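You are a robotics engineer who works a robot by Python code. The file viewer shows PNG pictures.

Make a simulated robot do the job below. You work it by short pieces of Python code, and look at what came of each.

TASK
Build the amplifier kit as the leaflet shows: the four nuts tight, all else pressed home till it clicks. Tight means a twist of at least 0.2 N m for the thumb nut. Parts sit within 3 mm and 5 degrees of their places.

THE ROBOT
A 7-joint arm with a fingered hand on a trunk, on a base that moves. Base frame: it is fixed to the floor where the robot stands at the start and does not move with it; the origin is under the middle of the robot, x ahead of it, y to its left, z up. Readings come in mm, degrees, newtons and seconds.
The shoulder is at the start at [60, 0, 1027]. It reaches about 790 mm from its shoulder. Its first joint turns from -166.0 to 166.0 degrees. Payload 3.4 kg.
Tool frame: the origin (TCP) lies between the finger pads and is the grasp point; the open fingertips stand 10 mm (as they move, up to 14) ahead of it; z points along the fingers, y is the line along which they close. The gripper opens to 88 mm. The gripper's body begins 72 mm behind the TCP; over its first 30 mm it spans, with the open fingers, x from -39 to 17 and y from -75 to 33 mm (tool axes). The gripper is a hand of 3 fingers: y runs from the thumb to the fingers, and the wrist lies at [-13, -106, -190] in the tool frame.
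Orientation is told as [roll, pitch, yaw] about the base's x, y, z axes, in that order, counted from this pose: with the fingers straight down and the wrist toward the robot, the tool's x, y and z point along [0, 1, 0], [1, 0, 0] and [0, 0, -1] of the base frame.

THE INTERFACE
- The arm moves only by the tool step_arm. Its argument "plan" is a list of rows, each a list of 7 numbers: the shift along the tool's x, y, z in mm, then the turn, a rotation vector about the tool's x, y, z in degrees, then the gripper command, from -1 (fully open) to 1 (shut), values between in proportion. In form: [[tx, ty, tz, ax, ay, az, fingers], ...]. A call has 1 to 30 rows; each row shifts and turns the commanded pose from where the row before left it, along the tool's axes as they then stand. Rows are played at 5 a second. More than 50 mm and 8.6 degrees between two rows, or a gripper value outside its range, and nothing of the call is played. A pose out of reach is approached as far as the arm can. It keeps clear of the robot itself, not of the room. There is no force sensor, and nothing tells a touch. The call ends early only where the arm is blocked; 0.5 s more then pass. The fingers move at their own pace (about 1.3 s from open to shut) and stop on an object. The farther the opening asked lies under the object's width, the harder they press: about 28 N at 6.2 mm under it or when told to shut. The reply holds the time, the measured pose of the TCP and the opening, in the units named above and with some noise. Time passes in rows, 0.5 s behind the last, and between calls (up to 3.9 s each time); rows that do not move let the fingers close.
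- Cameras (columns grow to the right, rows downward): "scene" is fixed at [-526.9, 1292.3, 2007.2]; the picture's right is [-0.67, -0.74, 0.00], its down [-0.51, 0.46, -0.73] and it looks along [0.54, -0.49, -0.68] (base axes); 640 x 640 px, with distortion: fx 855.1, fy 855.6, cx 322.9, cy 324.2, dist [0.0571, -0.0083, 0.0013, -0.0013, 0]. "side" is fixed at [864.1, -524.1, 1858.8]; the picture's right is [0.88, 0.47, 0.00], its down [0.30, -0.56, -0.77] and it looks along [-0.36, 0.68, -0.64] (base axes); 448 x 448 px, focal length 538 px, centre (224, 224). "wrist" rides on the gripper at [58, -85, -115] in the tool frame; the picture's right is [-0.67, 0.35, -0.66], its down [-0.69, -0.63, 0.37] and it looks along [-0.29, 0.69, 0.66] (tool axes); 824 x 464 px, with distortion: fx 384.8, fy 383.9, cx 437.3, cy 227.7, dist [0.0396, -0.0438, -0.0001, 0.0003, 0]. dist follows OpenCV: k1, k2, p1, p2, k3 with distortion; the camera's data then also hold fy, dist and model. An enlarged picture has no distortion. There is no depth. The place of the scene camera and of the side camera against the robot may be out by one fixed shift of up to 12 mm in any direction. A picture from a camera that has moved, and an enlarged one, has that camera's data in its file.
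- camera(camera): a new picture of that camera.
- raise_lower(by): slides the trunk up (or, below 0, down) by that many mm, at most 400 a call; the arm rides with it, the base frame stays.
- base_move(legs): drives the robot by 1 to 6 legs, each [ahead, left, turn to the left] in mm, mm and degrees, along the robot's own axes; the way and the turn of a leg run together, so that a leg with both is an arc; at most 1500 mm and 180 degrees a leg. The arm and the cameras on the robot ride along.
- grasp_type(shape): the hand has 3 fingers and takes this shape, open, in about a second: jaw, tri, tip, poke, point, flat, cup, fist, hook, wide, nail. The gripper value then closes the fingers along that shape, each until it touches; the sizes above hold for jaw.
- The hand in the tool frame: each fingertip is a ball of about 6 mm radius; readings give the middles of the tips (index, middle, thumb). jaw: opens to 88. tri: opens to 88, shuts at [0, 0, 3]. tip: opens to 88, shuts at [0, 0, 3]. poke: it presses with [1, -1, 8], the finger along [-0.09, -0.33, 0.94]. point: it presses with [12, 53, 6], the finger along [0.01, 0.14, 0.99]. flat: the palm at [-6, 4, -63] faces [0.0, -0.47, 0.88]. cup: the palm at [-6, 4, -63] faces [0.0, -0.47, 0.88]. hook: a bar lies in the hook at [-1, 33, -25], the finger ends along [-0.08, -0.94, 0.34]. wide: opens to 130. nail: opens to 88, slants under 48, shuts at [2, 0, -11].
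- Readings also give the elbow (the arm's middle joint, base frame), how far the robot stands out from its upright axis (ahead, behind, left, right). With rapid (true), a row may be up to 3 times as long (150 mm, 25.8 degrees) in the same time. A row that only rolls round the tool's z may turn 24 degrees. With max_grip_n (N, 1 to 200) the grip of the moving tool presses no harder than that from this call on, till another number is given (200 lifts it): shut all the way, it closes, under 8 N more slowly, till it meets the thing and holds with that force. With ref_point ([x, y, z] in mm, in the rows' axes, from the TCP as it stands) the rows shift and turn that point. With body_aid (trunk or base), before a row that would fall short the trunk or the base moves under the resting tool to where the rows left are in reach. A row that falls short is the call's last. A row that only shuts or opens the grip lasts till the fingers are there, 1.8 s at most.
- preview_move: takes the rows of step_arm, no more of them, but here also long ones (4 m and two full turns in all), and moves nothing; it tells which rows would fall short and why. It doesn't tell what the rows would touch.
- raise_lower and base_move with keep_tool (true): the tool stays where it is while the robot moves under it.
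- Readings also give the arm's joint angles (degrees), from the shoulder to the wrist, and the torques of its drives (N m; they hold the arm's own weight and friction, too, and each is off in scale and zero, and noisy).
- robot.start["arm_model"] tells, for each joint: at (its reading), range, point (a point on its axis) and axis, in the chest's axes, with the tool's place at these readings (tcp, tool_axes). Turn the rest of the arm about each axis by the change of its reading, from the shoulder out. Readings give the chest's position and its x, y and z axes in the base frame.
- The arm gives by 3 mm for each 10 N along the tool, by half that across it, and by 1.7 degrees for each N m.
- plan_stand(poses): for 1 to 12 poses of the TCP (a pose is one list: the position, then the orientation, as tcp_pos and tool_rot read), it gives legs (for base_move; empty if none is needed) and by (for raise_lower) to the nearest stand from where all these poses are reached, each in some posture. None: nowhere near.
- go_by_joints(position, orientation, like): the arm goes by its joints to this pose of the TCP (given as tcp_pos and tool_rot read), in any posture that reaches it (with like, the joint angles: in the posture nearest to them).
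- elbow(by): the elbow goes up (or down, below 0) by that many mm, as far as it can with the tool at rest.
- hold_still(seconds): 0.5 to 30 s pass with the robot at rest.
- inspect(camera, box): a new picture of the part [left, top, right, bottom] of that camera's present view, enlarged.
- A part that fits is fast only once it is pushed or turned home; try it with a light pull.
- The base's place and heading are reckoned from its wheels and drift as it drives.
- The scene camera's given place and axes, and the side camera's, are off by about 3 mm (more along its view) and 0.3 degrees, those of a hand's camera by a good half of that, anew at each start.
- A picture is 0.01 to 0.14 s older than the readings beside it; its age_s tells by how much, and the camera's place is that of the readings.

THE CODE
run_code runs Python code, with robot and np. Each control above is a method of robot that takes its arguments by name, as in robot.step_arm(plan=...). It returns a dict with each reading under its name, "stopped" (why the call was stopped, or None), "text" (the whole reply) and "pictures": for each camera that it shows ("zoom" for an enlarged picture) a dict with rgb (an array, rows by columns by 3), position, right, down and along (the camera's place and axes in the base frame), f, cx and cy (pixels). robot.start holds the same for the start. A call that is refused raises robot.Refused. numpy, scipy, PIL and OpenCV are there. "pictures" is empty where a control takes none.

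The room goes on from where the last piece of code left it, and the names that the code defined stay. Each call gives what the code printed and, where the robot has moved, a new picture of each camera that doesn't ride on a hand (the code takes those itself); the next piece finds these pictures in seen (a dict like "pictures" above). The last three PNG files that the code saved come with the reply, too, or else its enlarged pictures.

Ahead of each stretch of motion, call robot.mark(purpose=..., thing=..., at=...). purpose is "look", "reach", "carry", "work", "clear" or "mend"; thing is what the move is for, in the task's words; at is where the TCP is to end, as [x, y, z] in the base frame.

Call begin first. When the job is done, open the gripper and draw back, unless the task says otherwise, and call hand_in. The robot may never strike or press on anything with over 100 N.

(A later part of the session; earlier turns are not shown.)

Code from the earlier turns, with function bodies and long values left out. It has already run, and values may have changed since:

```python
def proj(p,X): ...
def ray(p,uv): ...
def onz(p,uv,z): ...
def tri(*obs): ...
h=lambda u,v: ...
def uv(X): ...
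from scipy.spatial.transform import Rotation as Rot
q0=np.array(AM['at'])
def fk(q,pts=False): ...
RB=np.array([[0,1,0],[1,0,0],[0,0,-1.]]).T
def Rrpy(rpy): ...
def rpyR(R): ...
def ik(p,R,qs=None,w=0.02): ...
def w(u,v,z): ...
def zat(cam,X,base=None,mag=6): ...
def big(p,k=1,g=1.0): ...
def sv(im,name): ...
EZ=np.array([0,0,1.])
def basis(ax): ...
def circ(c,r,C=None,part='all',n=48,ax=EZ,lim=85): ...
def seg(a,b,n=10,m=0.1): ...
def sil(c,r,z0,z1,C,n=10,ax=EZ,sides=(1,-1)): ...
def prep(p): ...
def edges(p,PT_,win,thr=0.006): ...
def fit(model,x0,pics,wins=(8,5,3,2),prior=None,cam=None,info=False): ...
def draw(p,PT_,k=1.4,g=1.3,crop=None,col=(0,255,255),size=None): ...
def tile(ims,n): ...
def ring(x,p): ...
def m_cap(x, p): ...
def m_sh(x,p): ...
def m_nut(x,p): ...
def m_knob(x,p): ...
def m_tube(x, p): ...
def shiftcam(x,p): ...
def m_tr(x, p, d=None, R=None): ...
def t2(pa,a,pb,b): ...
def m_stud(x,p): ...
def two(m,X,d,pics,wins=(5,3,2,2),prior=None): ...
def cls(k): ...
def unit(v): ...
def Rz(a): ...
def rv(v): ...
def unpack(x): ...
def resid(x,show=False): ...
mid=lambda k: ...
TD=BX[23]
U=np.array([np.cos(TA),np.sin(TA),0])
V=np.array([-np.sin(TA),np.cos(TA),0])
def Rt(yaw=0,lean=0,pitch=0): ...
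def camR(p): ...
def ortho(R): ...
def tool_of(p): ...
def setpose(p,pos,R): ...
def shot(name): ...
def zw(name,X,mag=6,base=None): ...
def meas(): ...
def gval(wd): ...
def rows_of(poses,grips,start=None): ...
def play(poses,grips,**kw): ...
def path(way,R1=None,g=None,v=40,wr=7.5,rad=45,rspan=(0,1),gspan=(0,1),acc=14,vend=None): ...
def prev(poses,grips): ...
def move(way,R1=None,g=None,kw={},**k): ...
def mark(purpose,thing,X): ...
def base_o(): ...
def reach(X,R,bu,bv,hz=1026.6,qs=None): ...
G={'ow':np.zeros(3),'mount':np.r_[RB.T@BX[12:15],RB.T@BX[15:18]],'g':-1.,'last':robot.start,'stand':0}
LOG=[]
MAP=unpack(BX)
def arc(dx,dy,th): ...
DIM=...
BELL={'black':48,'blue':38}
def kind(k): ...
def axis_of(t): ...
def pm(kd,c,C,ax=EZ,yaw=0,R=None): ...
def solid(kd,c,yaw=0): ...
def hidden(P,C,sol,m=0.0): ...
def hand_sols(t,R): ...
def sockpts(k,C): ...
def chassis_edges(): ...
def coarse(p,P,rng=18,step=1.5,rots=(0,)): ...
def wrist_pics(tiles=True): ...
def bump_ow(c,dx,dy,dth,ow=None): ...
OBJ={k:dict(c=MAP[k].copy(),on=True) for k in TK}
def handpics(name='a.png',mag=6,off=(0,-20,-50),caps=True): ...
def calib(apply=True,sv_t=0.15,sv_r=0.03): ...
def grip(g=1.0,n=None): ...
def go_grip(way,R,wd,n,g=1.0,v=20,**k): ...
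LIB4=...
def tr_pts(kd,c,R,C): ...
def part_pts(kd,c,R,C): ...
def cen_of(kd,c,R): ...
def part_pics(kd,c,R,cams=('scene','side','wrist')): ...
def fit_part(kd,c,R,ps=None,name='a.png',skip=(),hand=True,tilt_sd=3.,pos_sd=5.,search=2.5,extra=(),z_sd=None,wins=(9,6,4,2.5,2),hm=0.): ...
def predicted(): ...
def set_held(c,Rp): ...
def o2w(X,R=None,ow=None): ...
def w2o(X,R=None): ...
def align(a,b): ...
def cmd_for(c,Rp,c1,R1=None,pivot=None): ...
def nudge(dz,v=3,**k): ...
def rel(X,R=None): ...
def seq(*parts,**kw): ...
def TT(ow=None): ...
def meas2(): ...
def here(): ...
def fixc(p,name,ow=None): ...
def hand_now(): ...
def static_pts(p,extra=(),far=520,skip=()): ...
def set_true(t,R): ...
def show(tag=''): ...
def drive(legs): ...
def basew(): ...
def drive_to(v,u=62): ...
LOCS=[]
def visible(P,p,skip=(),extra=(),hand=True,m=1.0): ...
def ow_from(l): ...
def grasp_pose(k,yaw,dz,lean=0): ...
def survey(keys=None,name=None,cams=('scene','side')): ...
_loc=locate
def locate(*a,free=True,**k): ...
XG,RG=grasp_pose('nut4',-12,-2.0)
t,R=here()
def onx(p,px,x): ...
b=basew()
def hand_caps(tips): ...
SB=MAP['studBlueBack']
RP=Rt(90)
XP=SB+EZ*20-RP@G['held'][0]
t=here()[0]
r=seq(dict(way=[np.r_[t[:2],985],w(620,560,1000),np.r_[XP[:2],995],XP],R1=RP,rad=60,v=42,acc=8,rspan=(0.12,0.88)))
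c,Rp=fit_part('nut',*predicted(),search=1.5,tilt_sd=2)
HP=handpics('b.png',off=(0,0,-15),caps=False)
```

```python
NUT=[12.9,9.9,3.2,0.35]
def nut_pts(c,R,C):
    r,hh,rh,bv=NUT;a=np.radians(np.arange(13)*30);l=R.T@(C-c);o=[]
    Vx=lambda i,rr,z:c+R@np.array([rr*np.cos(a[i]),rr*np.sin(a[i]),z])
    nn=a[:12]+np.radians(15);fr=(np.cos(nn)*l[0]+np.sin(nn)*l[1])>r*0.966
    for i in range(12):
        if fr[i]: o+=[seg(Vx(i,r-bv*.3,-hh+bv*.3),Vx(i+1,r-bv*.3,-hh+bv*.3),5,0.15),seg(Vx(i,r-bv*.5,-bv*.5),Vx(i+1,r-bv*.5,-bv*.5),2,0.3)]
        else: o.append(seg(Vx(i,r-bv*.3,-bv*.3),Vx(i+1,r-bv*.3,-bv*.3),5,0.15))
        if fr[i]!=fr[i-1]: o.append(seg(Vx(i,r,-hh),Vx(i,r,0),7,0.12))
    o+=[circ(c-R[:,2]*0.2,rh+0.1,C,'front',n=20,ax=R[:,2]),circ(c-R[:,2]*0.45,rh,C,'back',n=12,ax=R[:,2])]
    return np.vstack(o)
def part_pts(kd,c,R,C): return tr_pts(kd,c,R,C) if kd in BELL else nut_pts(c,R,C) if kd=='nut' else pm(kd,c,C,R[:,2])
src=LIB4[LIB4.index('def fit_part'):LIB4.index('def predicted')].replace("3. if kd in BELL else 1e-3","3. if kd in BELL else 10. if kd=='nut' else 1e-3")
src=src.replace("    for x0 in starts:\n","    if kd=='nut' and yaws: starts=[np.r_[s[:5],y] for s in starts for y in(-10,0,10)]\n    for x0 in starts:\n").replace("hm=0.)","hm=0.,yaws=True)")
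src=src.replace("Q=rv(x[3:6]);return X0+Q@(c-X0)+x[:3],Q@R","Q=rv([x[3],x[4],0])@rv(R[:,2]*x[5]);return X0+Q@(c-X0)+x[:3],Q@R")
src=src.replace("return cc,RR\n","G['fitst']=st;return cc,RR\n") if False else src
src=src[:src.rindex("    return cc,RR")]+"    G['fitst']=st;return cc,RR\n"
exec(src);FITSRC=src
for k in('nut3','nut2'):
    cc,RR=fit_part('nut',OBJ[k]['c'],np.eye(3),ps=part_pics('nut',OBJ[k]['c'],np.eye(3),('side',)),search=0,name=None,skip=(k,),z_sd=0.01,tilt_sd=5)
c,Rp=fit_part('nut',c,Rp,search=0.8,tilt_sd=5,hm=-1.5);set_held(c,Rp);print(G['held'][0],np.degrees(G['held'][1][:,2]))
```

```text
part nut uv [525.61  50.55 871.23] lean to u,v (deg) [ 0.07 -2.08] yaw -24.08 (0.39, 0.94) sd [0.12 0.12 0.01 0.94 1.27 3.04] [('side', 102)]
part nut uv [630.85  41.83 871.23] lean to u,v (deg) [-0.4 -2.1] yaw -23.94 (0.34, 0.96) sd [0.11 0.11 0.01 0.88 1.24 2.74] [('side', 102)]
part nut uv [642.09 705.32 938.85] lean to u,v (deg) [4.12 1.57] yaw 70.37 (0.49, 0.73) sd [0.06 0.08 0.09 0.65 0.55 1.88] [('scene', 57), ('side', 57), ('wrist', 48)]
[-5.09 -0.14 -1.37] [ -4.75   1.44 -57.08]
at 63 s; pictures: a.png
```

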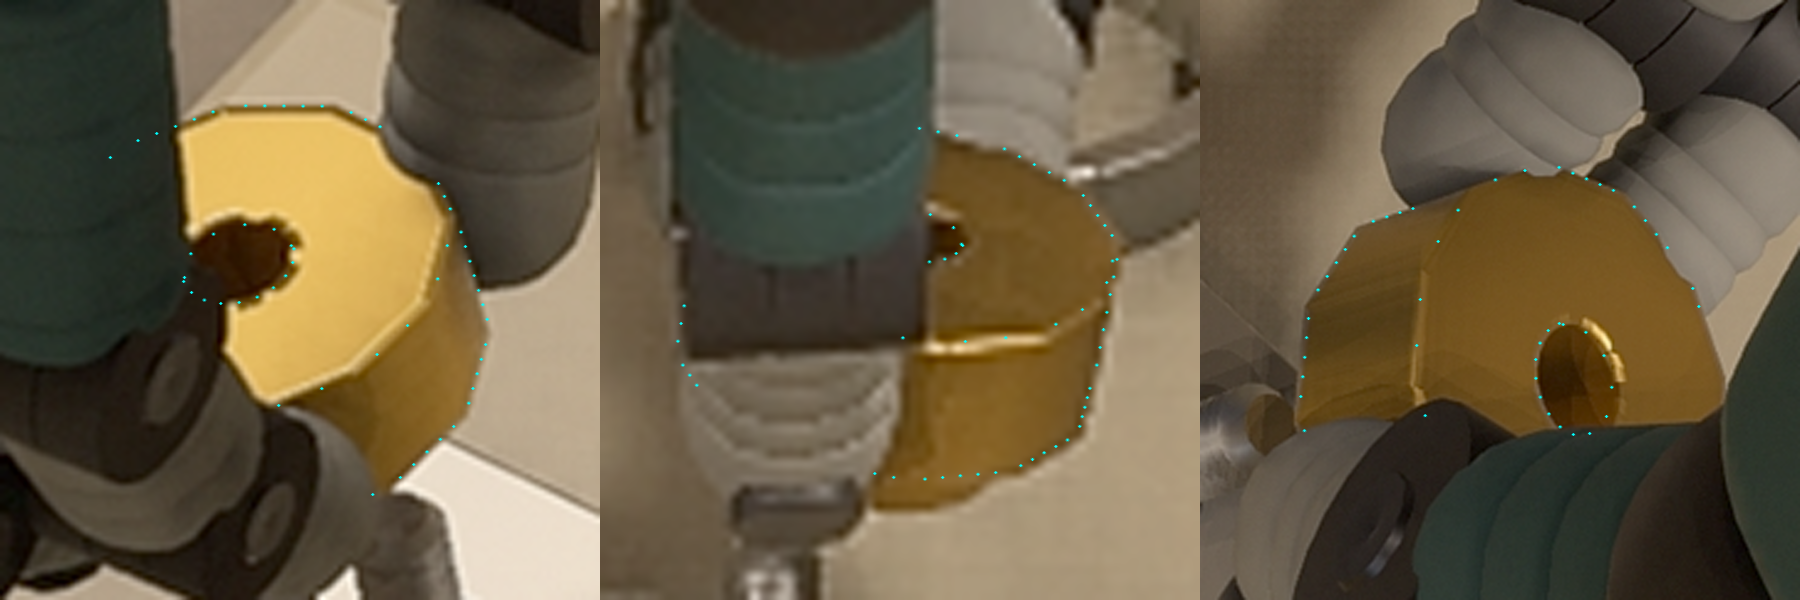

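```python
X,R=cmd_for(c,Rp,np.r_[SB[:2],933.3])
r=move([X],R,v=4,acc=3,wr=1.6);show()
def look(kd,name='a.png',free=True,rng=3,skip=(),lname=None,**k):
    c,Rp=predicted();locate(rng=rng,extra=[solid(kd,c)],name=lname,free=free,skip=skip)
    kw=dict(search=1.0,tilt_sd=3,name=name);kw.update(k)
    c,Rp=fit_part(kd,*predicted(),**kw);set_held(c,Rp);print('in hand',G['held'][0],'tilt',np.degrees(G['held'][1][:2,2]));return c,Rp
c,Rp=look('nut',hm=-1,yaws=False);print(uv(SB),uv(c-Rp[:,2]*15))
```

```text
t 64.7 tcp uv [629.32 702.58 930.81] rpy [-3.92 -1.62 89.62] meas-cmd [-1.69 -0.58 -0.71] [-0.04  0.32 -0.31] open 15.4 tips [[5.4, 11.1, 3.0], [-8.8, 14.6, 3.2], [1.4, -16.0, 2.8]] 
locate: tcp uv [630.61 703.24 930.58] rpy [-4.33 -1.45 89.68] shift [ 1.29  0.66 -0.23] rot [-0.02 -0.44  0.06] (0.39, 0.77) n 1096 sd [0.03 0.06 0.1 ] 
part nut uv [635.12 702.57 932.55] lean to u,v (deg) [-0.2  -0.92] yaw 69.49 (0.48, 0.69) sd [0.07 0.09 0.1  0.68 0.76 1.35] [('scene', 58), ('side', 48), ('wrist', 51)]
in hand [-4.65 -0.59 -1.64] tilt [-4.13  0.53]
[635.96 702.96 917.32] [635.17 702.82 917.55]
at 65 s; pictures: scene, side, a.png
```

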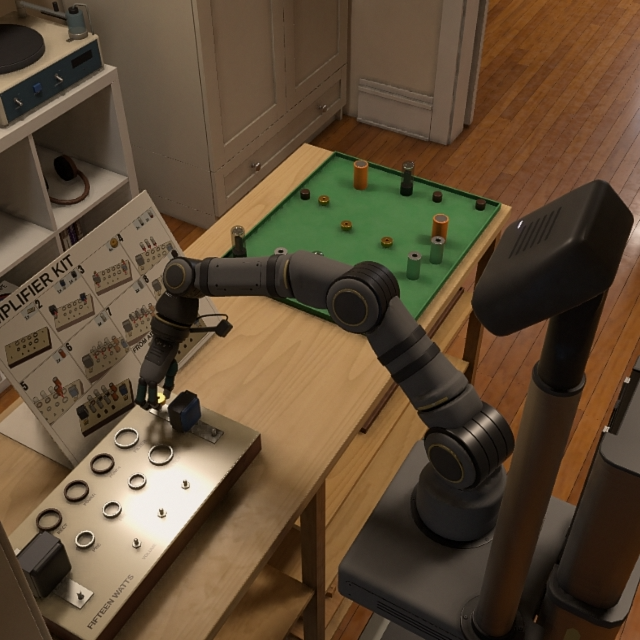

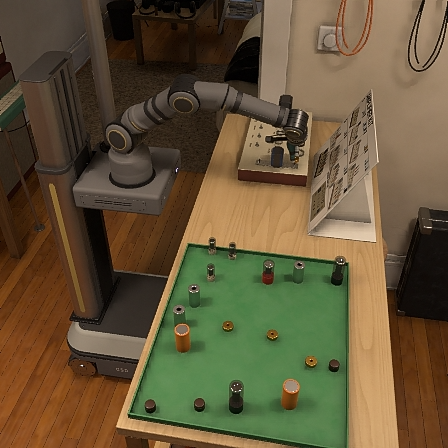

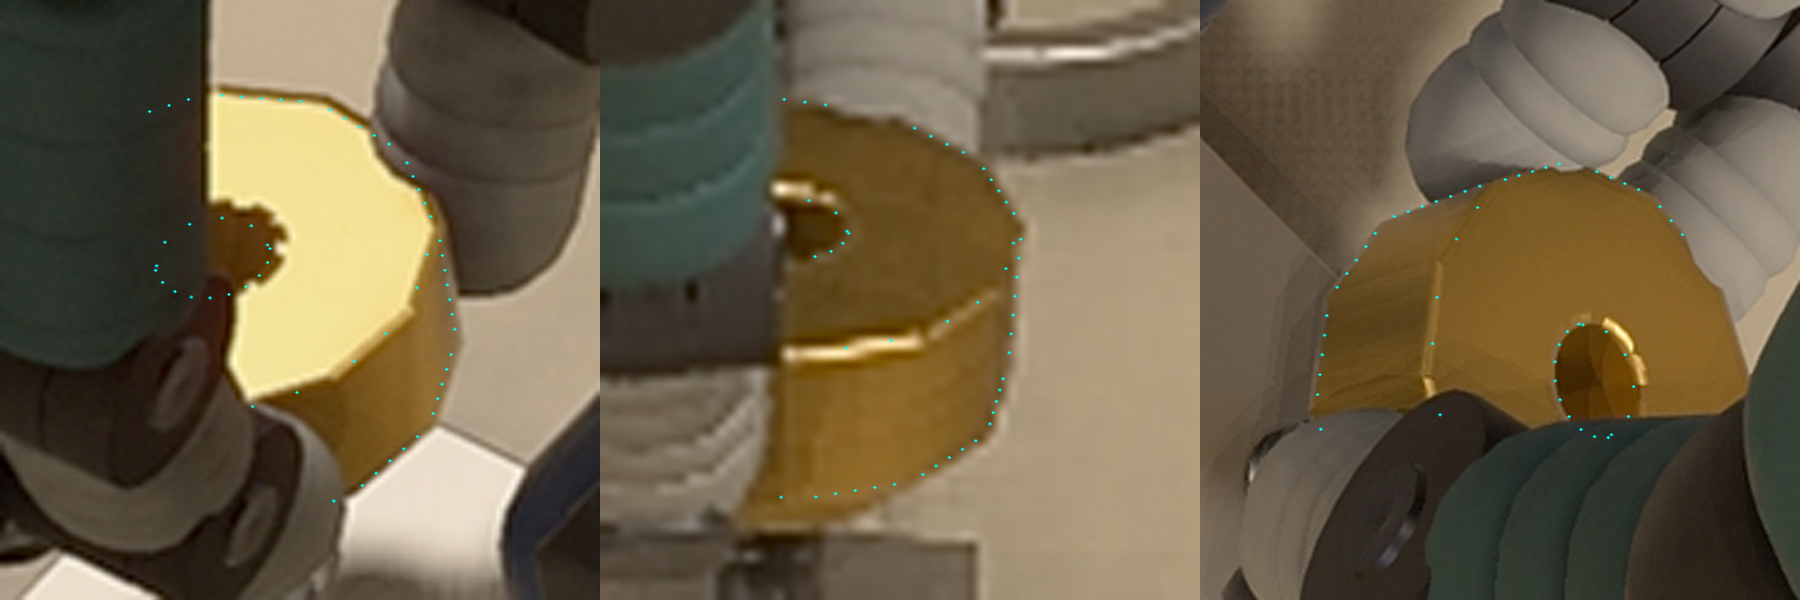

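```python
tc,Rc=o2w(*G['cmd']);d=U*0.9+V*0.3
r=seq(dict(way=[tc+d-EZ*0.5],v=2,acc=2),dict(way=[tc+d-EZ*7],v=1.8,acc=1.8));show();print(r['joint torques'],LOG[-2][0]['joint torques'])
c,Rp=look('nut',hm=-1,yaws=False,free=False);print(uv(SB),uv(c-Rp[:,2]*15))
HP=handpics('b.png',off=(0,0,-15),caps=False)
```

```text
t 66.1 tcp uv [631.57 703.83 924.18] rpy [-3.96 -1.62 89.59] meas-cmd [0.07 0.29 0.6 ] [-0.01  0.19 -0.25] open 15.4 tips [[5.4, 11.1, 3.0], [-8.8, 14.6, 3.2], [1.4, -16.0, 2.8]] 
[-0.43, -12.57, 0.99, -3.62, 0.34, 0.05, 0.01] [0.15, -12.81, 0.95, -3.62, 0.35, 0.07, 0.0]
locate: tcp uv [631.44 703.59 923.95] rpy [-4.34 -1.45 89.66] shift [-0.13 -0.24 -0.24] rot [-0.04 -0.41  0.06] (0.4, 0.78) n 1035 sd [0.03 0.07 0.1 ] ('true-cmd', array([-0.07,  0.05,  0.37]))
part nut uv [636.03 703.06 925.76] lean to u,v (deg) [-0.4  -1.16] yaw 69.4 (0.4, 0.7) sd [0.06 0.09 0.09 0.63 0.77 1.18] [('scene', 57), ('side', 48), ('wrist', 50)]
in hand [-4.72 -0.46 -1.47] tilt [-3.94  0.29]
[635.96 702.96 917.32] [636.14 703.36 910.76]
at 66 s; pictures: scene, side, a.png, b.png
```

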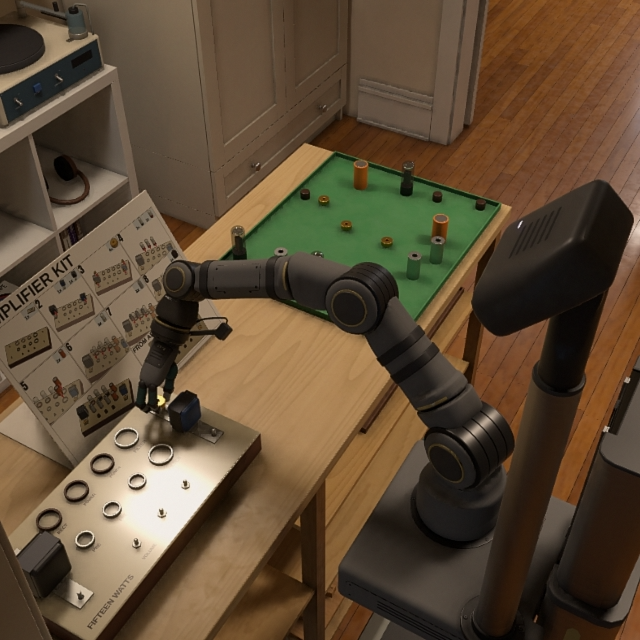

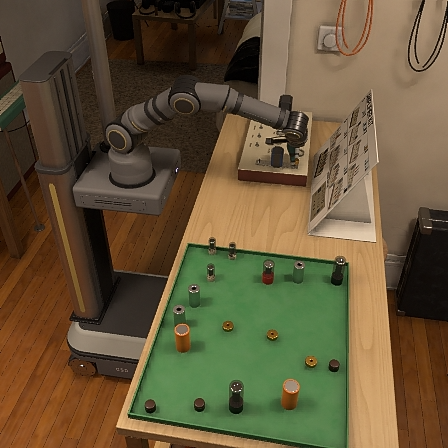

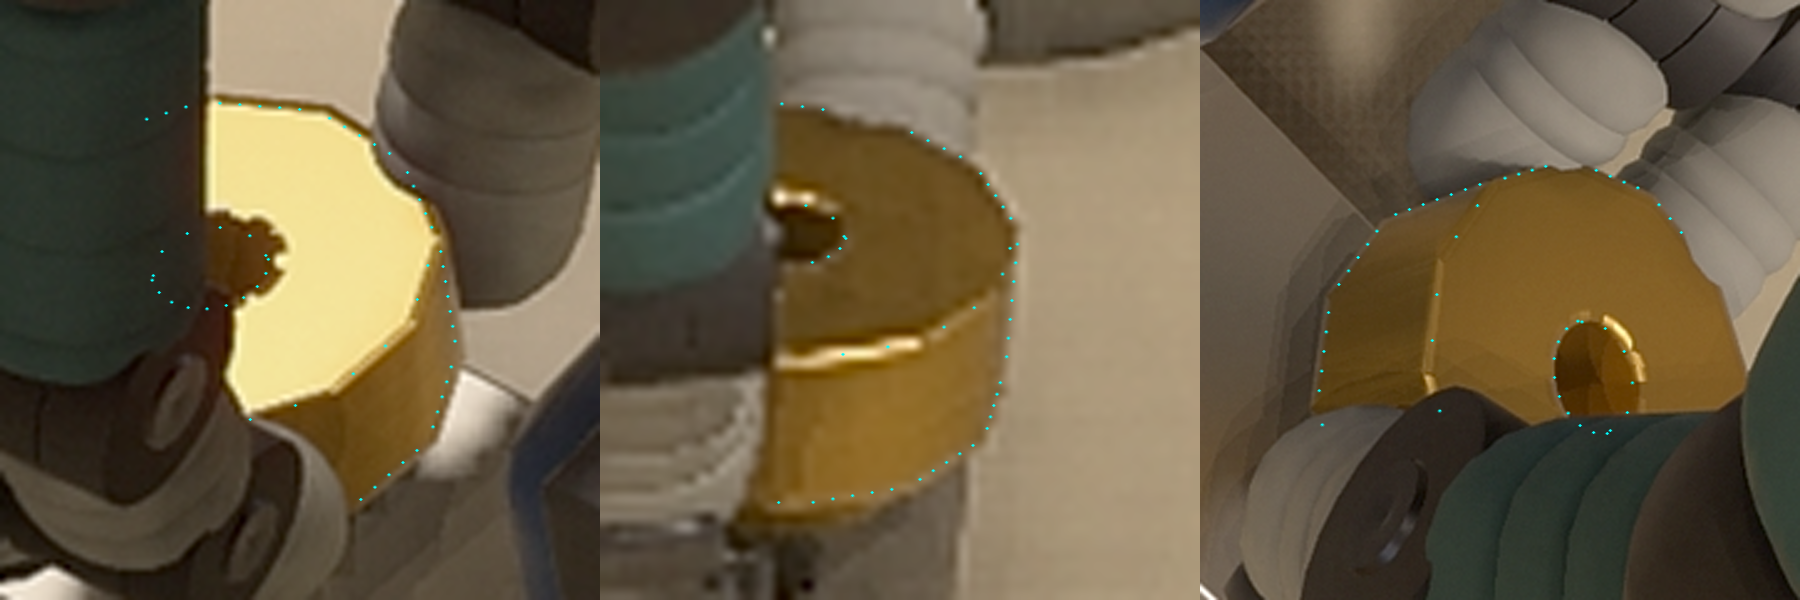

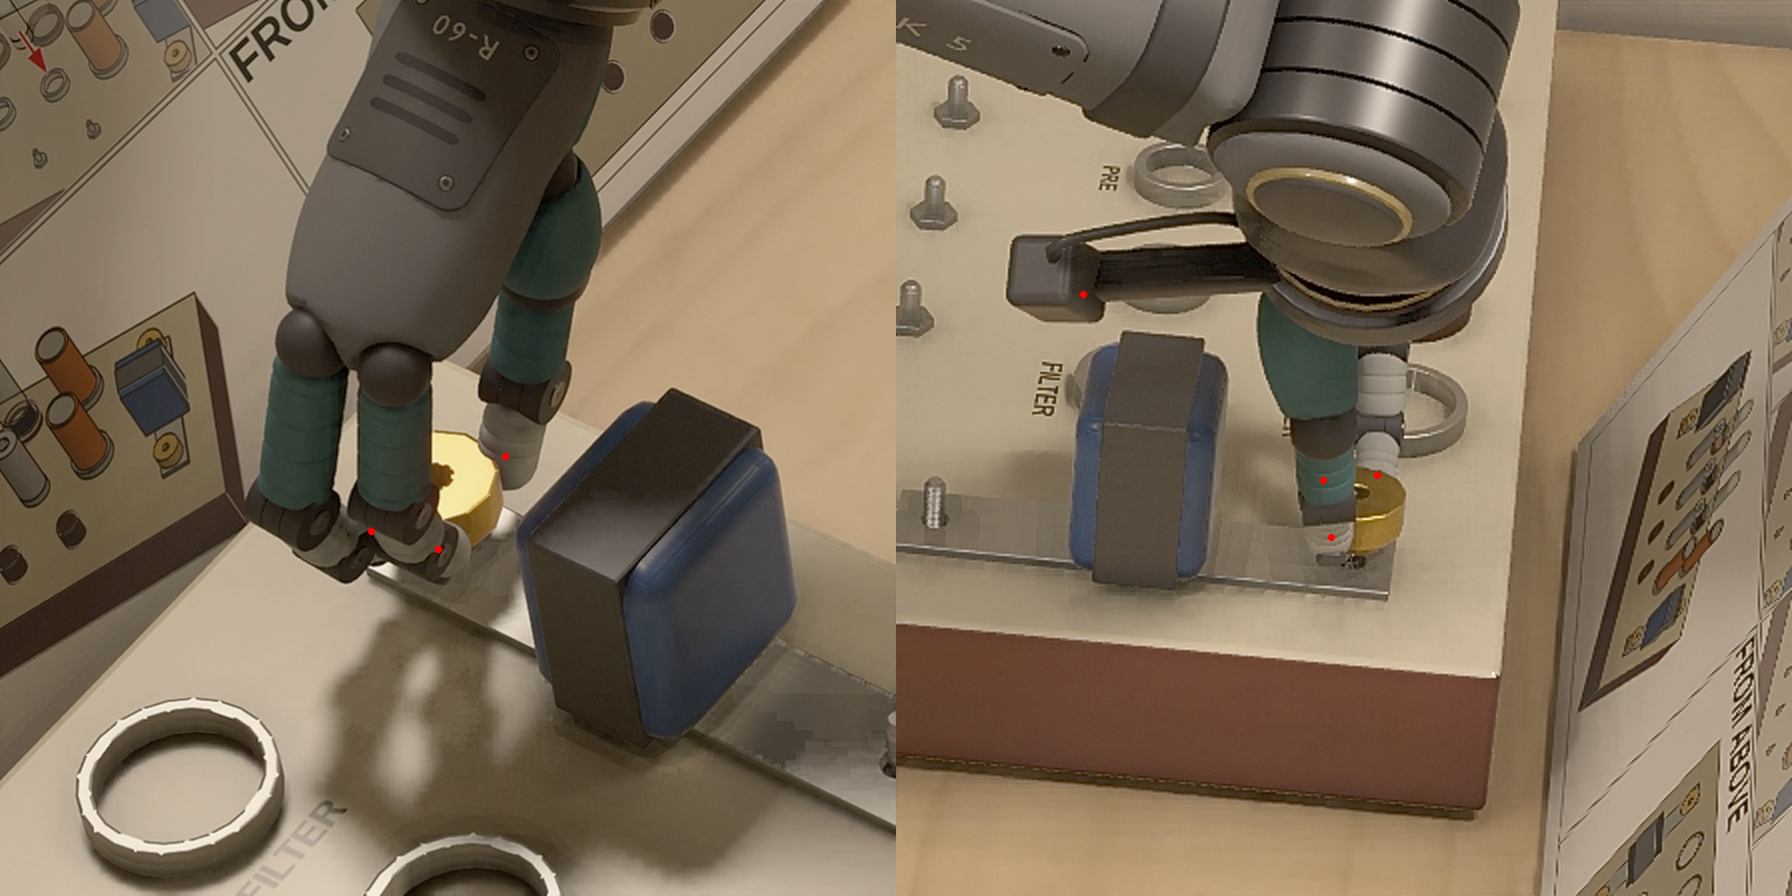

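```python
r=nudge(-5.5,v=1.8);show();print(r['joint torques'])
c,Rp=look('nut',hm=-1,yaws=False,free=False);print(uv(SB),uv(c-Rp[:,2]*15))
```

```text
t 67.3 tcp uv [631.04 703.77 921.25] rpy [-4.07 -1.64 89.59] meas-cmd [-0.46  0.23  3.17] [ 0.05  0.08 -0.26] open 15.4 tips [[5.4, 11.1, 3.0], [-10.1, 14.9, 3.0], [-0.7, -15.1, 2.0]] 
[-0.19, -10.26, 0.1, -3.3, -0.09, -0.42, -0.04]
locate: tcp uv [630.74 703.64 920.69] rpy [-4.44 -1.46 89.67] shift [-0.3  -0.14 -0.56] rot [-0.06 -0.41  0.07] (0.41, 0.78) n 983 sd [0.03 0.08 0.1 ] ('true-cmd', array([-0.76,  0.09,  2.61]))
part nut uv [635.97 703.4  923.38] lean to u,v (deg) [0.16 0.23] yaw 69.78 (0.34, 0.75) sd [0.06 0.09 0.09 0.68 0.62 1.21] [('scene', 54), ('side', 51), ('wrist', 51)]
in hand [-5.43 -0.14 -2.28] tilt [-4.59  1.69]
[635.96 702.96 917.32] [635.93 703.34 908.38]
at 67 s; pictures: scene, side, a.png
```

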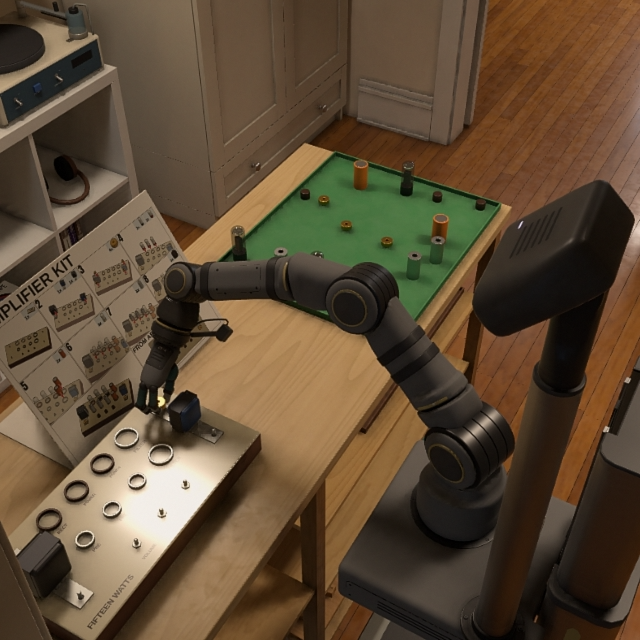

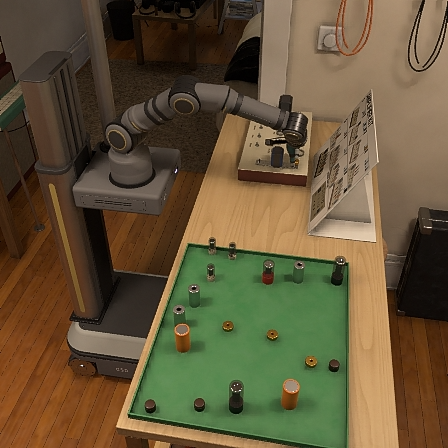

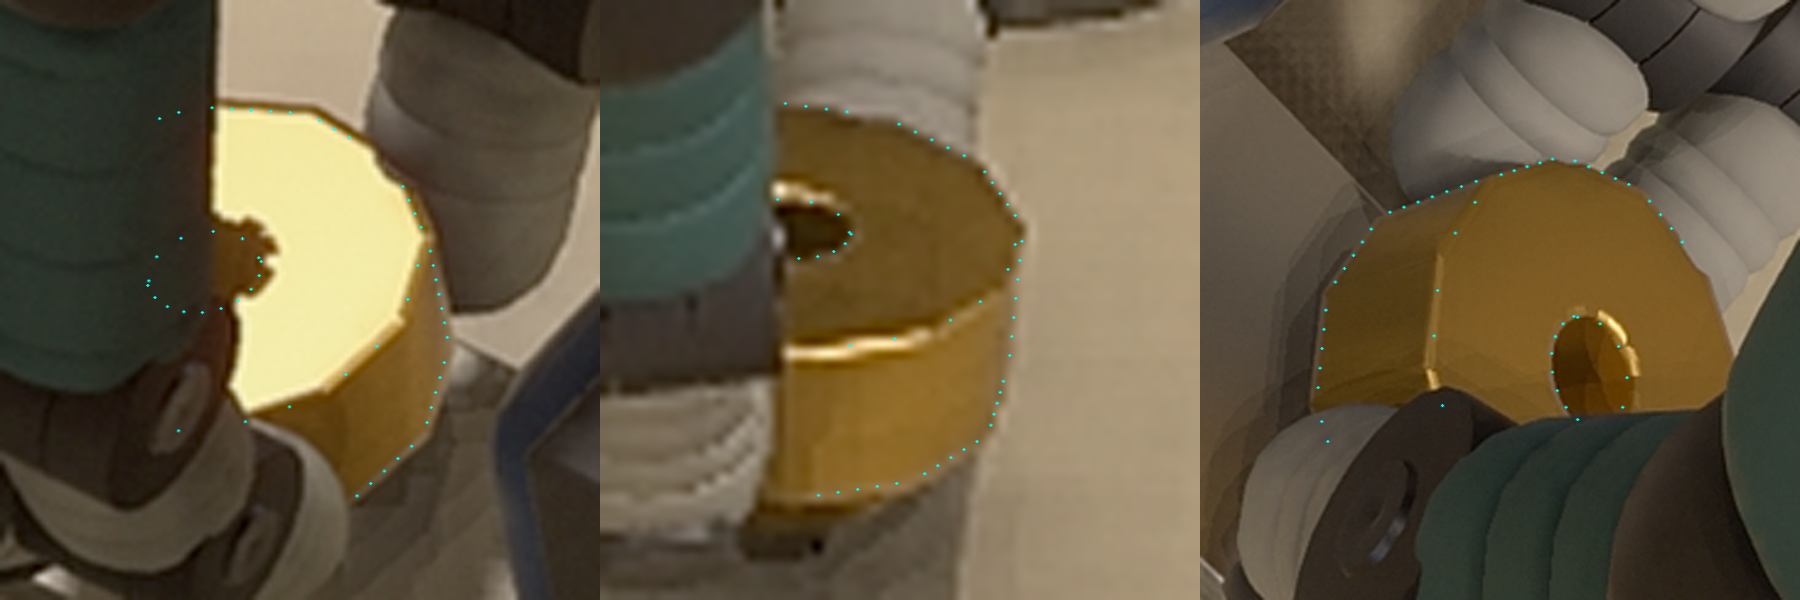

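```python
def sdist(P,sol):
    if sol[0]=='b':
        o=abs((P-sol[1])@Rz(-sol[3]).T)-sol[2];return np.linalg.norm(np.maximum(o,0),axis=1)+np.minimum(o.max(1),0)
    o=P-sol[1];a=np.linalg.norm(o[:,:2],axis=1)-sol[2];b=np.maximum(sol[3]-o[:,2],o[:,2]-sol[4]);return np.hypot(np.maximum(a,0),np.maximum(b,0))+np.minimum(np.maximum(a,b),0)
def obstacles(skip=()):
    o=[]
    for k,ob in OBJ.items():
        if not ob['on'] or k in skip: continue
        if k in BELL:
            d=DIM[k];c=ob['c'];o+=[(k,('b',c+EZ*d[5]/2,np.array([d[3]/2,d[4]/2,d[5]/2]),ob['yaw']),0),(k,('b',c+EZ*d[5]/2,np.array([BELL[k]/2-4,d[4]/2-6,d[5]/2-7]),ob['yaw']),4)]
        else:
            s=list(solid(kind(k),ob['c']));s[4]+=3 if kind(k) in('pw','red','t') else 0;o.append((k,tuple(s),0))
    return o+[('wall',('b',w(472+200,1121+70,1200),np.array([200,70,1200.]),TD),0)]
def tips_at(wd): return np.array([[5,wd/2+5.7,3],[-9.3,wd/2+6,3],[0,-wd/2-6,2.5]])
def clearance(t,R,tips,skip=(),held=None):
    best=(999,None)
    for j,(a,b,r) in enumerate(hand_caps(np.array(tips))+[([64,-94,-122],[20,-80,-135],21)]):
        P=t+(np.array(a,float)+np.linspace(0,1,7)[:,None]*(np.array(b,float)-a))@R.T
        for k,s,rr in obstacles(skip):
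            d=sdist(P,s).min()-r-rr
            if d<best[0]: best=(round(float(d),1),k,j)
        Q=np.array([uv(x) for x in P]);d=np.where((Q[:,1]>420-r)&(Q[:,1]<880+r),(694+0.59*(Q[:,2]-857)-Q[:,0])*0.861,999).min()-r
        if d<best[0]: best=(round(float(d),1),'leaflet',j)
    return best
def turn_poses(ang,dz=0.,step=8.0,axis_pt=None,start=None,drift=np.zeros(3)):
    c,Rc=start or G['cmd'];a=c+Rc@G['held'][0] if axis_pt is None else axis_pt;n=int(np.ceil(abs(ang)/step))
    return [(a+Rz(ang*k/n)@(c-a)+(EZ*dz+drift)*k/n,Rz(ang*k/n)@Rc) for k in range(1,n+1)]
ps=turn_poses(-180,-1,15)
print([(90-15*(i+1),)+clearance(*o2w(p_+EZ*2,R_),G['last']['fingertips']) for i,(p_,R_) in enumerate(ps)])
print([(90-15*(i+1),)+clearance(*o2w(p_+EZ*2,R_),tips_at(34)) for i,(p_,R_) in enumerate(ps)])
print(prev(ps,[1.]*len(ps)))
```

```text
[(75, 13.7, 'blue', 10), (60, 6.6, 'blue', 10), (45, 2.1, 'blue', 10), (30, -0.2, 'blue', 10), (15, -0.7, 'blue', 10), (0, 0.8, 'blue', 10), (-15, 4.5, 'blue', 10), (-30, 11.0, 'blue', 10), (-45, 18.7, 'blue', 10), (-60, 25.2, 'blue', 10), (-75, 30.8, 'blue', 9), (-90, 27.2, 'blue', 6)]
[(75, 14.0, 'blue', 10), (60, 5.6, 'blue', 10), (45, -0.2, 'blue', 10), (30, -3.3, 'blue', 10), (15, -4.2, 'blue', 10), (0, -2.8, 'blue', 10), (-15, 1.0, 'blue', 10), (-30, 8.5, 'blue', 10), (-45, 16.0, 'blue', 10), (-60, 23.7, 'blue', 9), (-75, 30.2, 'blue', 9), (-90, 28.3, 'blue', 6)]
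every row is in reach
fingertips at the last pose, as now bent (base frame): [[392.0, 858.0, 913.0], [379.0, 850.0, 914.0], [379.0, 881.0, 914.0]]
at 67 s; pictures: scene, side
```

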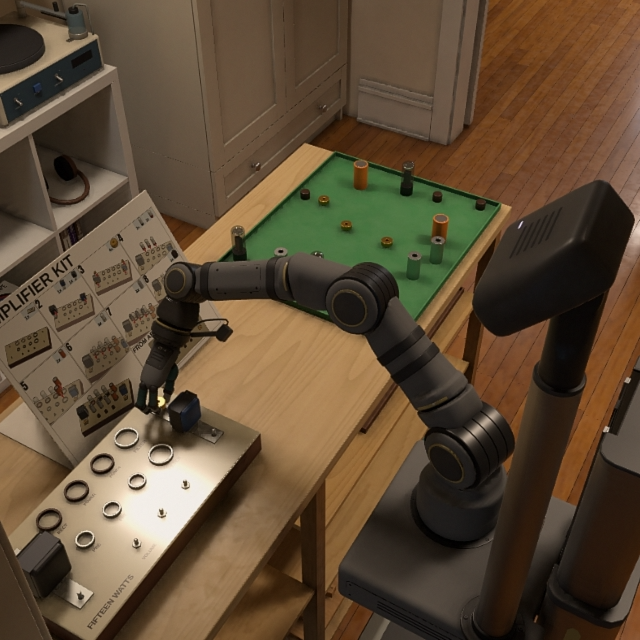

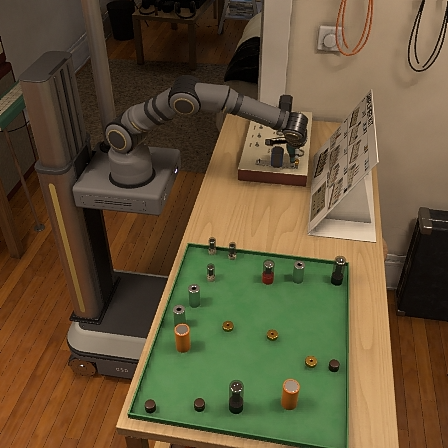

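```python
def split(R):
    """world R = Rz(TD+yaw)@RB@tilt ; returns yaw, tilt rotvec (deg, tool axes)"""
    Q=align(R[:,2],-EZ);R0_=Q@R;yaw=np.degrees(np.arctan2(R0_[1,1],R0_[0,1]))-TD
    return (yaw+180)%360-180,np.degrees(Rot.from_matrix(R0_.T@R).as_rotvec())
def turn2(y1,tilt1=None,dz=0.,step=7.8,tspan=0.35,piv=None,start=None,to=None):
    c,Rc=o2w(*(start or G['cmd']));y0,t0=split(Rc);t1=t0 if tilt1 is None else np.array([tilt1[0],tilt1[1],0.])
    pv=G['held'][0]+np.array([0,0,5.]) if piv is None else np.array(piv,float);a=c+Rc@pv;n=max(1,int(np.ceil(abs(y1-y0)/step)));o=[];b=a+EZ*dz if to is None else to
    for k in range(1,n+1):
        f=k/n;R=Rz(TD+y0+(y1-y0)*f)@RB@rv(t0+(t1-t0)*min(1,f/tspan));o.append(w2o(a+(b-a)*f-R@pv,R))
    return o
print(split(o2w(*G['cmd'])[1]),split(Rt(30,-1,-2)))
ps=turn2(-88,tilt1=(1.0,-0.5),dz=-0.3)
print([(round(split(o2w(p_,R_)[1])[0]),)+clearance(*o2w(p_+EZ*2,R_),G['last']['fingertips']) for p_,R_ in ps[3:14]])
mark('work','thumb nut',o2w(ps[-1][0]))
k=11
r=play(ps[:k],[1.]*k);show();print(r['joint torques'],r['joint angles'])
c,Rp=look('nut',hm=-1,yaws=True,free=False,rng=5);print(uv(SB),uv(c-Rp[:,2]*15))
HP=handpics('b.png',off=(0,0,-15),caps=False)
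```

```text
(np.float64(89.79103600729275), array([-1.57, -4.13, -0.  ])) (np.float64(29.98254449210023), array([ 2., -1., -0.]))
[(59, 7.9, 'blue', 10), (51, 5.8, 'blue', 10), (43, 4.2, 'blue', 10), (36, 3.1, 'blue', 10), (28, 2.5, 'blue', 10), (20, 2.0, 'blue', 10), (12, 2.0, 'blue', 10), (5, 2.5, 'blue', 10), (-3, 3.5, 'blue', 10), (-11, 5.0, 'blue', 10), (-18, 7.0, 'blue', 10)]
 t 70.0 tcp uv [638.02 710.38 920.74] rpy [-0.34  0.43  4.6 ] meas-cmd [1.18 1.48 2.46] [ 0.37 -0.46 -0.16] open 14.6 tips [[4.2, 10.9, 3.7], [-10.1, 14.9, 3.0], [-0.7, -15.1, 2.0]] 
[0.97, -8.06, -2.12, -2.56, -0.22, -0.03, -0.06] [-26.8, 25.6, -19.3, 98.6, 10.3, 20.9, -1.4]
locate: tcp uv [635.66 708.58 919.86] rpy [-0.45 -0.08  5.24] shift [-2.36 -1.8  -0.89] rot [ 0.1  -0.51  0.64] (0.53, 0.71) n 446 sd [0.06 0.04 0.16] ('true-cmd', array([-1.19, -0.32,  1.57]))
part nut uv [635.82 702.99 922.88] lean to u,v (deg) [-0.21 -1.12] yaw -12.51 (0.42, 0.77) sd [0.11 0.07 0.1  0.66 0.59 1.31] [('scene', 54), ('side', 82), ('wrist', 50)]
in hand [-5.61 -0.35 -2.98] tilt [-1.55 -0.23]
[635.96 702.96 917.32] [635.87 703.28 907.88]
at 70 s; pictures: scene, side, a.png, b.png
```

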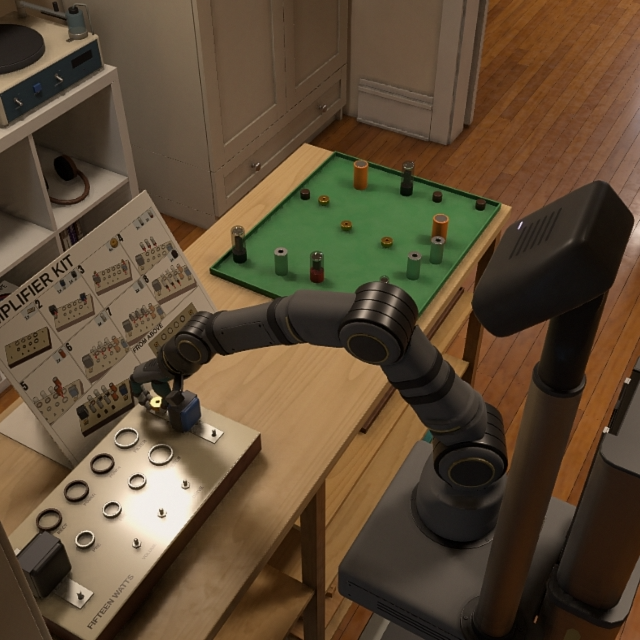

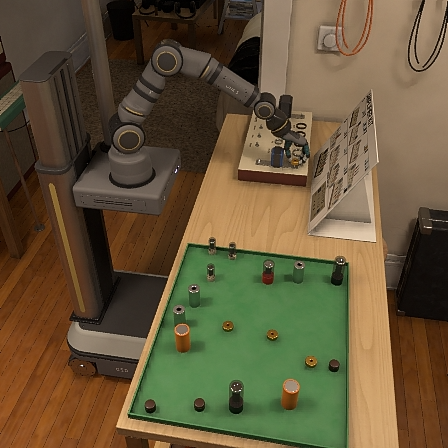

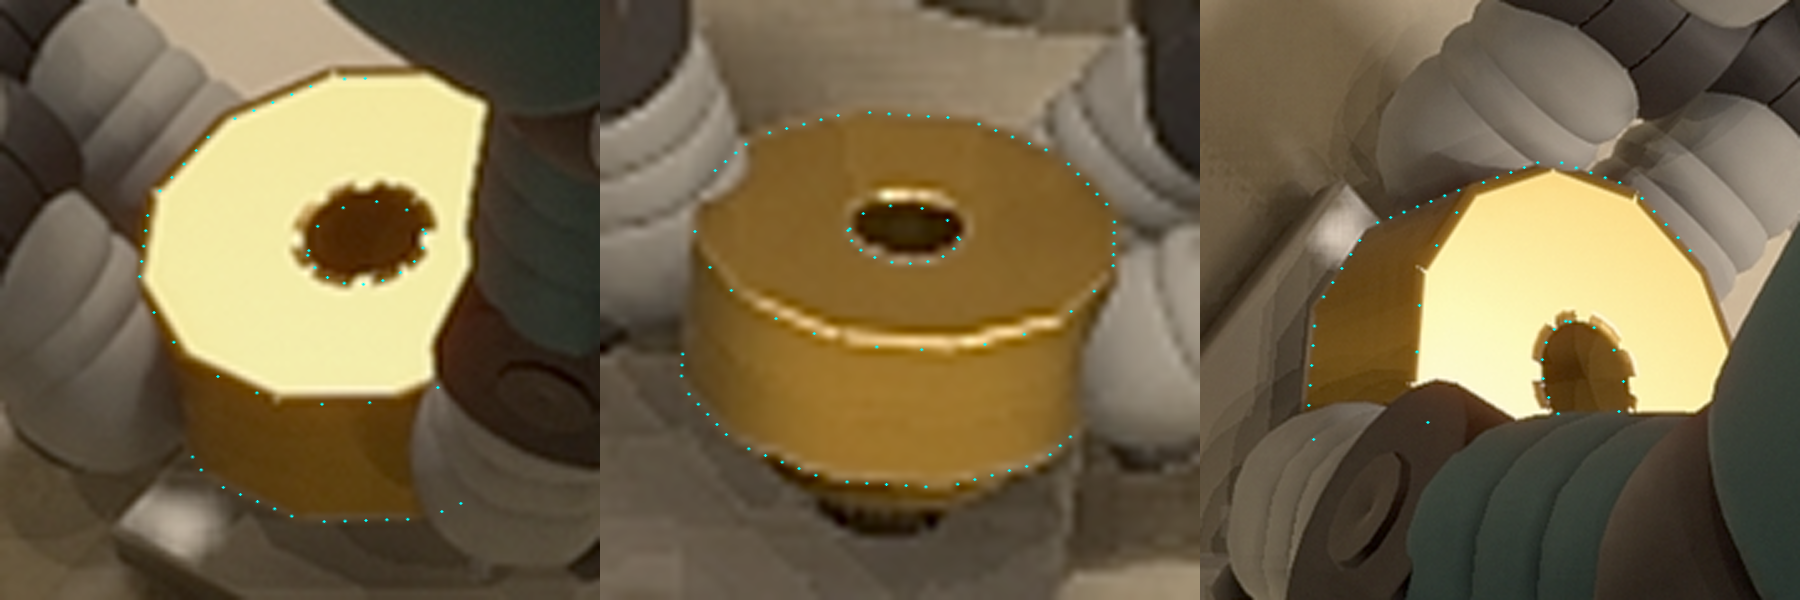

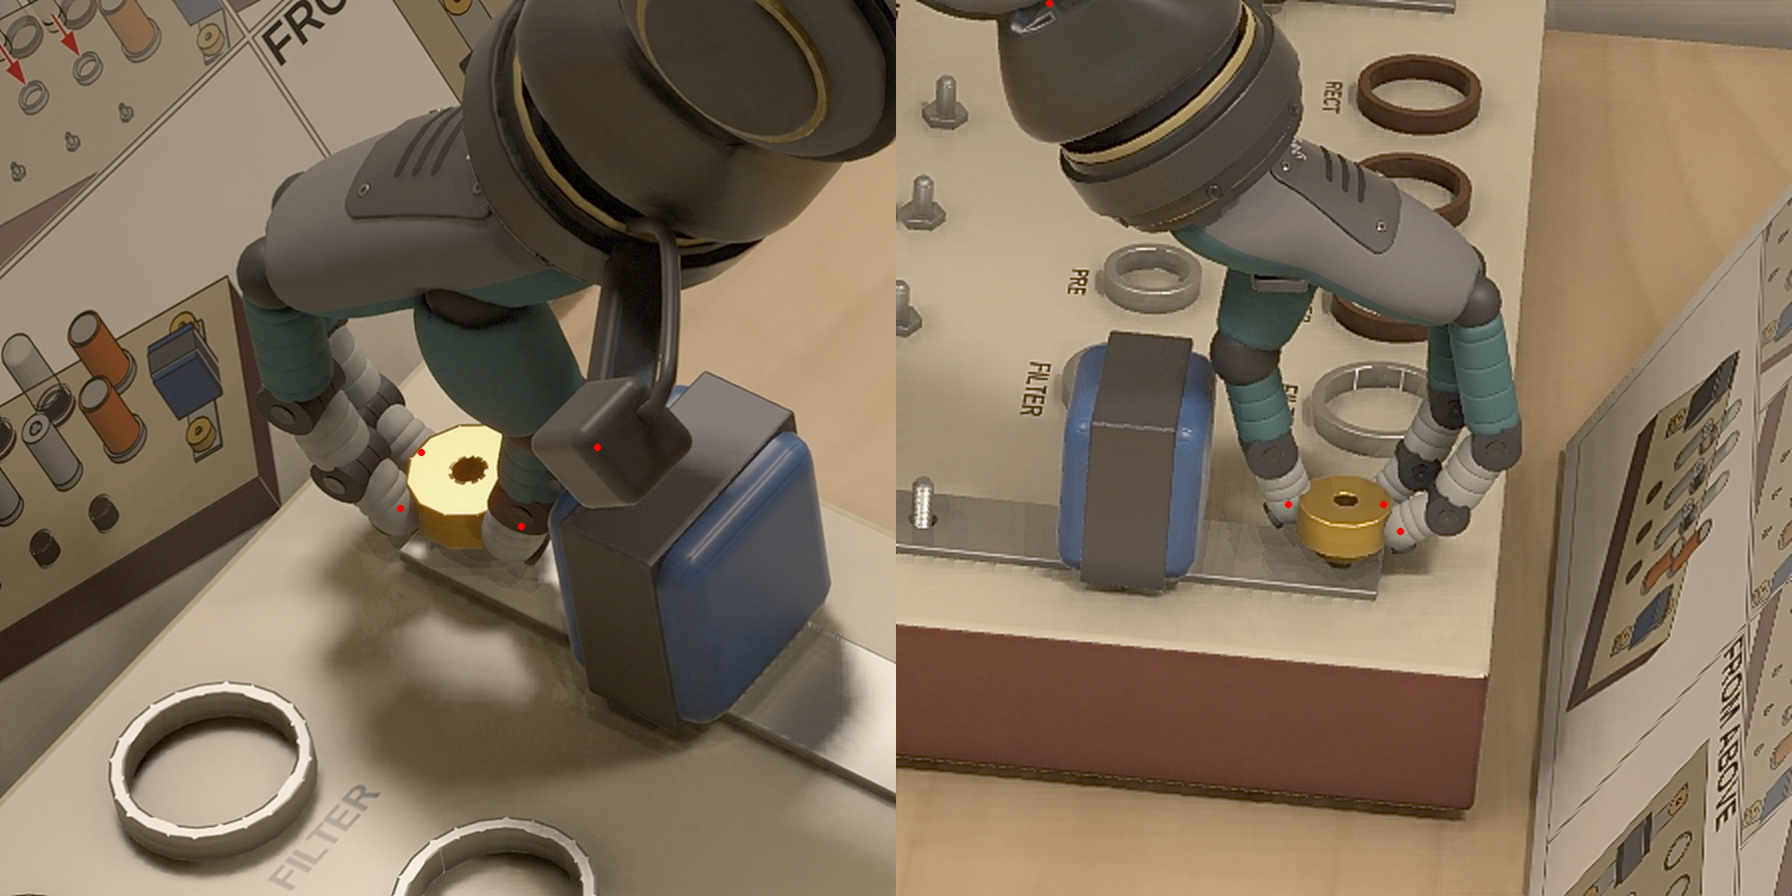

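```python
ps=turn2(-90,tilt1=(0.5,-0.5),dz=-0.2,piv=[-5.4,-0.2,2.5]);print(prev(ps,[1.]*len(ps))[:60])
r=play(ps,[1.]*len(ps));show();print(r['joint torques'],r['joint angles'])
c,Rp=look('nut',hm=-1,yaws=True,free=False,rng=5,lname='loc.png');print(uv(SB),uv(c-Rp[:,2]*15))
HP=handpics('b.png',off=(0,0,-15),caps=False)
```

```text
every row is in reach
fingertips at the last pose, as now be
 t 73.0 tcp uv [644.36 702.05 920.74] rpy [ -0.05   0.32 -89.72] meas-cmd [ 1.87 -1.21  2.65] [-0.03 -0.48  0.28] open 15.0 tips [[4.2, 10.9, 3.7], [-10.1, 14.9, 3.0], [-0.7, -15.1, 2.0]] 
[0.02, -11.84, -2.55, -1.96, -0.05, 0.61, 0.02] [-43.3, 65.8, -57.2, 48.2, 13.9, 87.9, 96.3]
locate: tcp uv [641.84 702.1  920.25] rpy [ -0.06   0.33 -89.46] shift [-2.51  0.04 -0.49] rot [0.01 0.01 0.26] (0.35, 0.86) n 88 sd [0.1  0.12 0.17] ('true-cmd', array([-0.64, -1.16,  2.16]))
part nut uv [636.02 702.35 922.35] lean to u,v (deg) [0.3  0.71] yaw -110.68 (0.45, 0.63) sd [0.05 0.1  0.11 0.64 0.78 1.38] [('scene', 86), ('side', 20), ('wrist', 49)]
in hand [-5.83 -0.32 -2.1 ] tilt [ 0.25 -1.04]
[635.96 702.96 917.32] [635.94 702.16 907.35]
at 73 s; pictures: scene, side, loc.png, a.png, b.png
```

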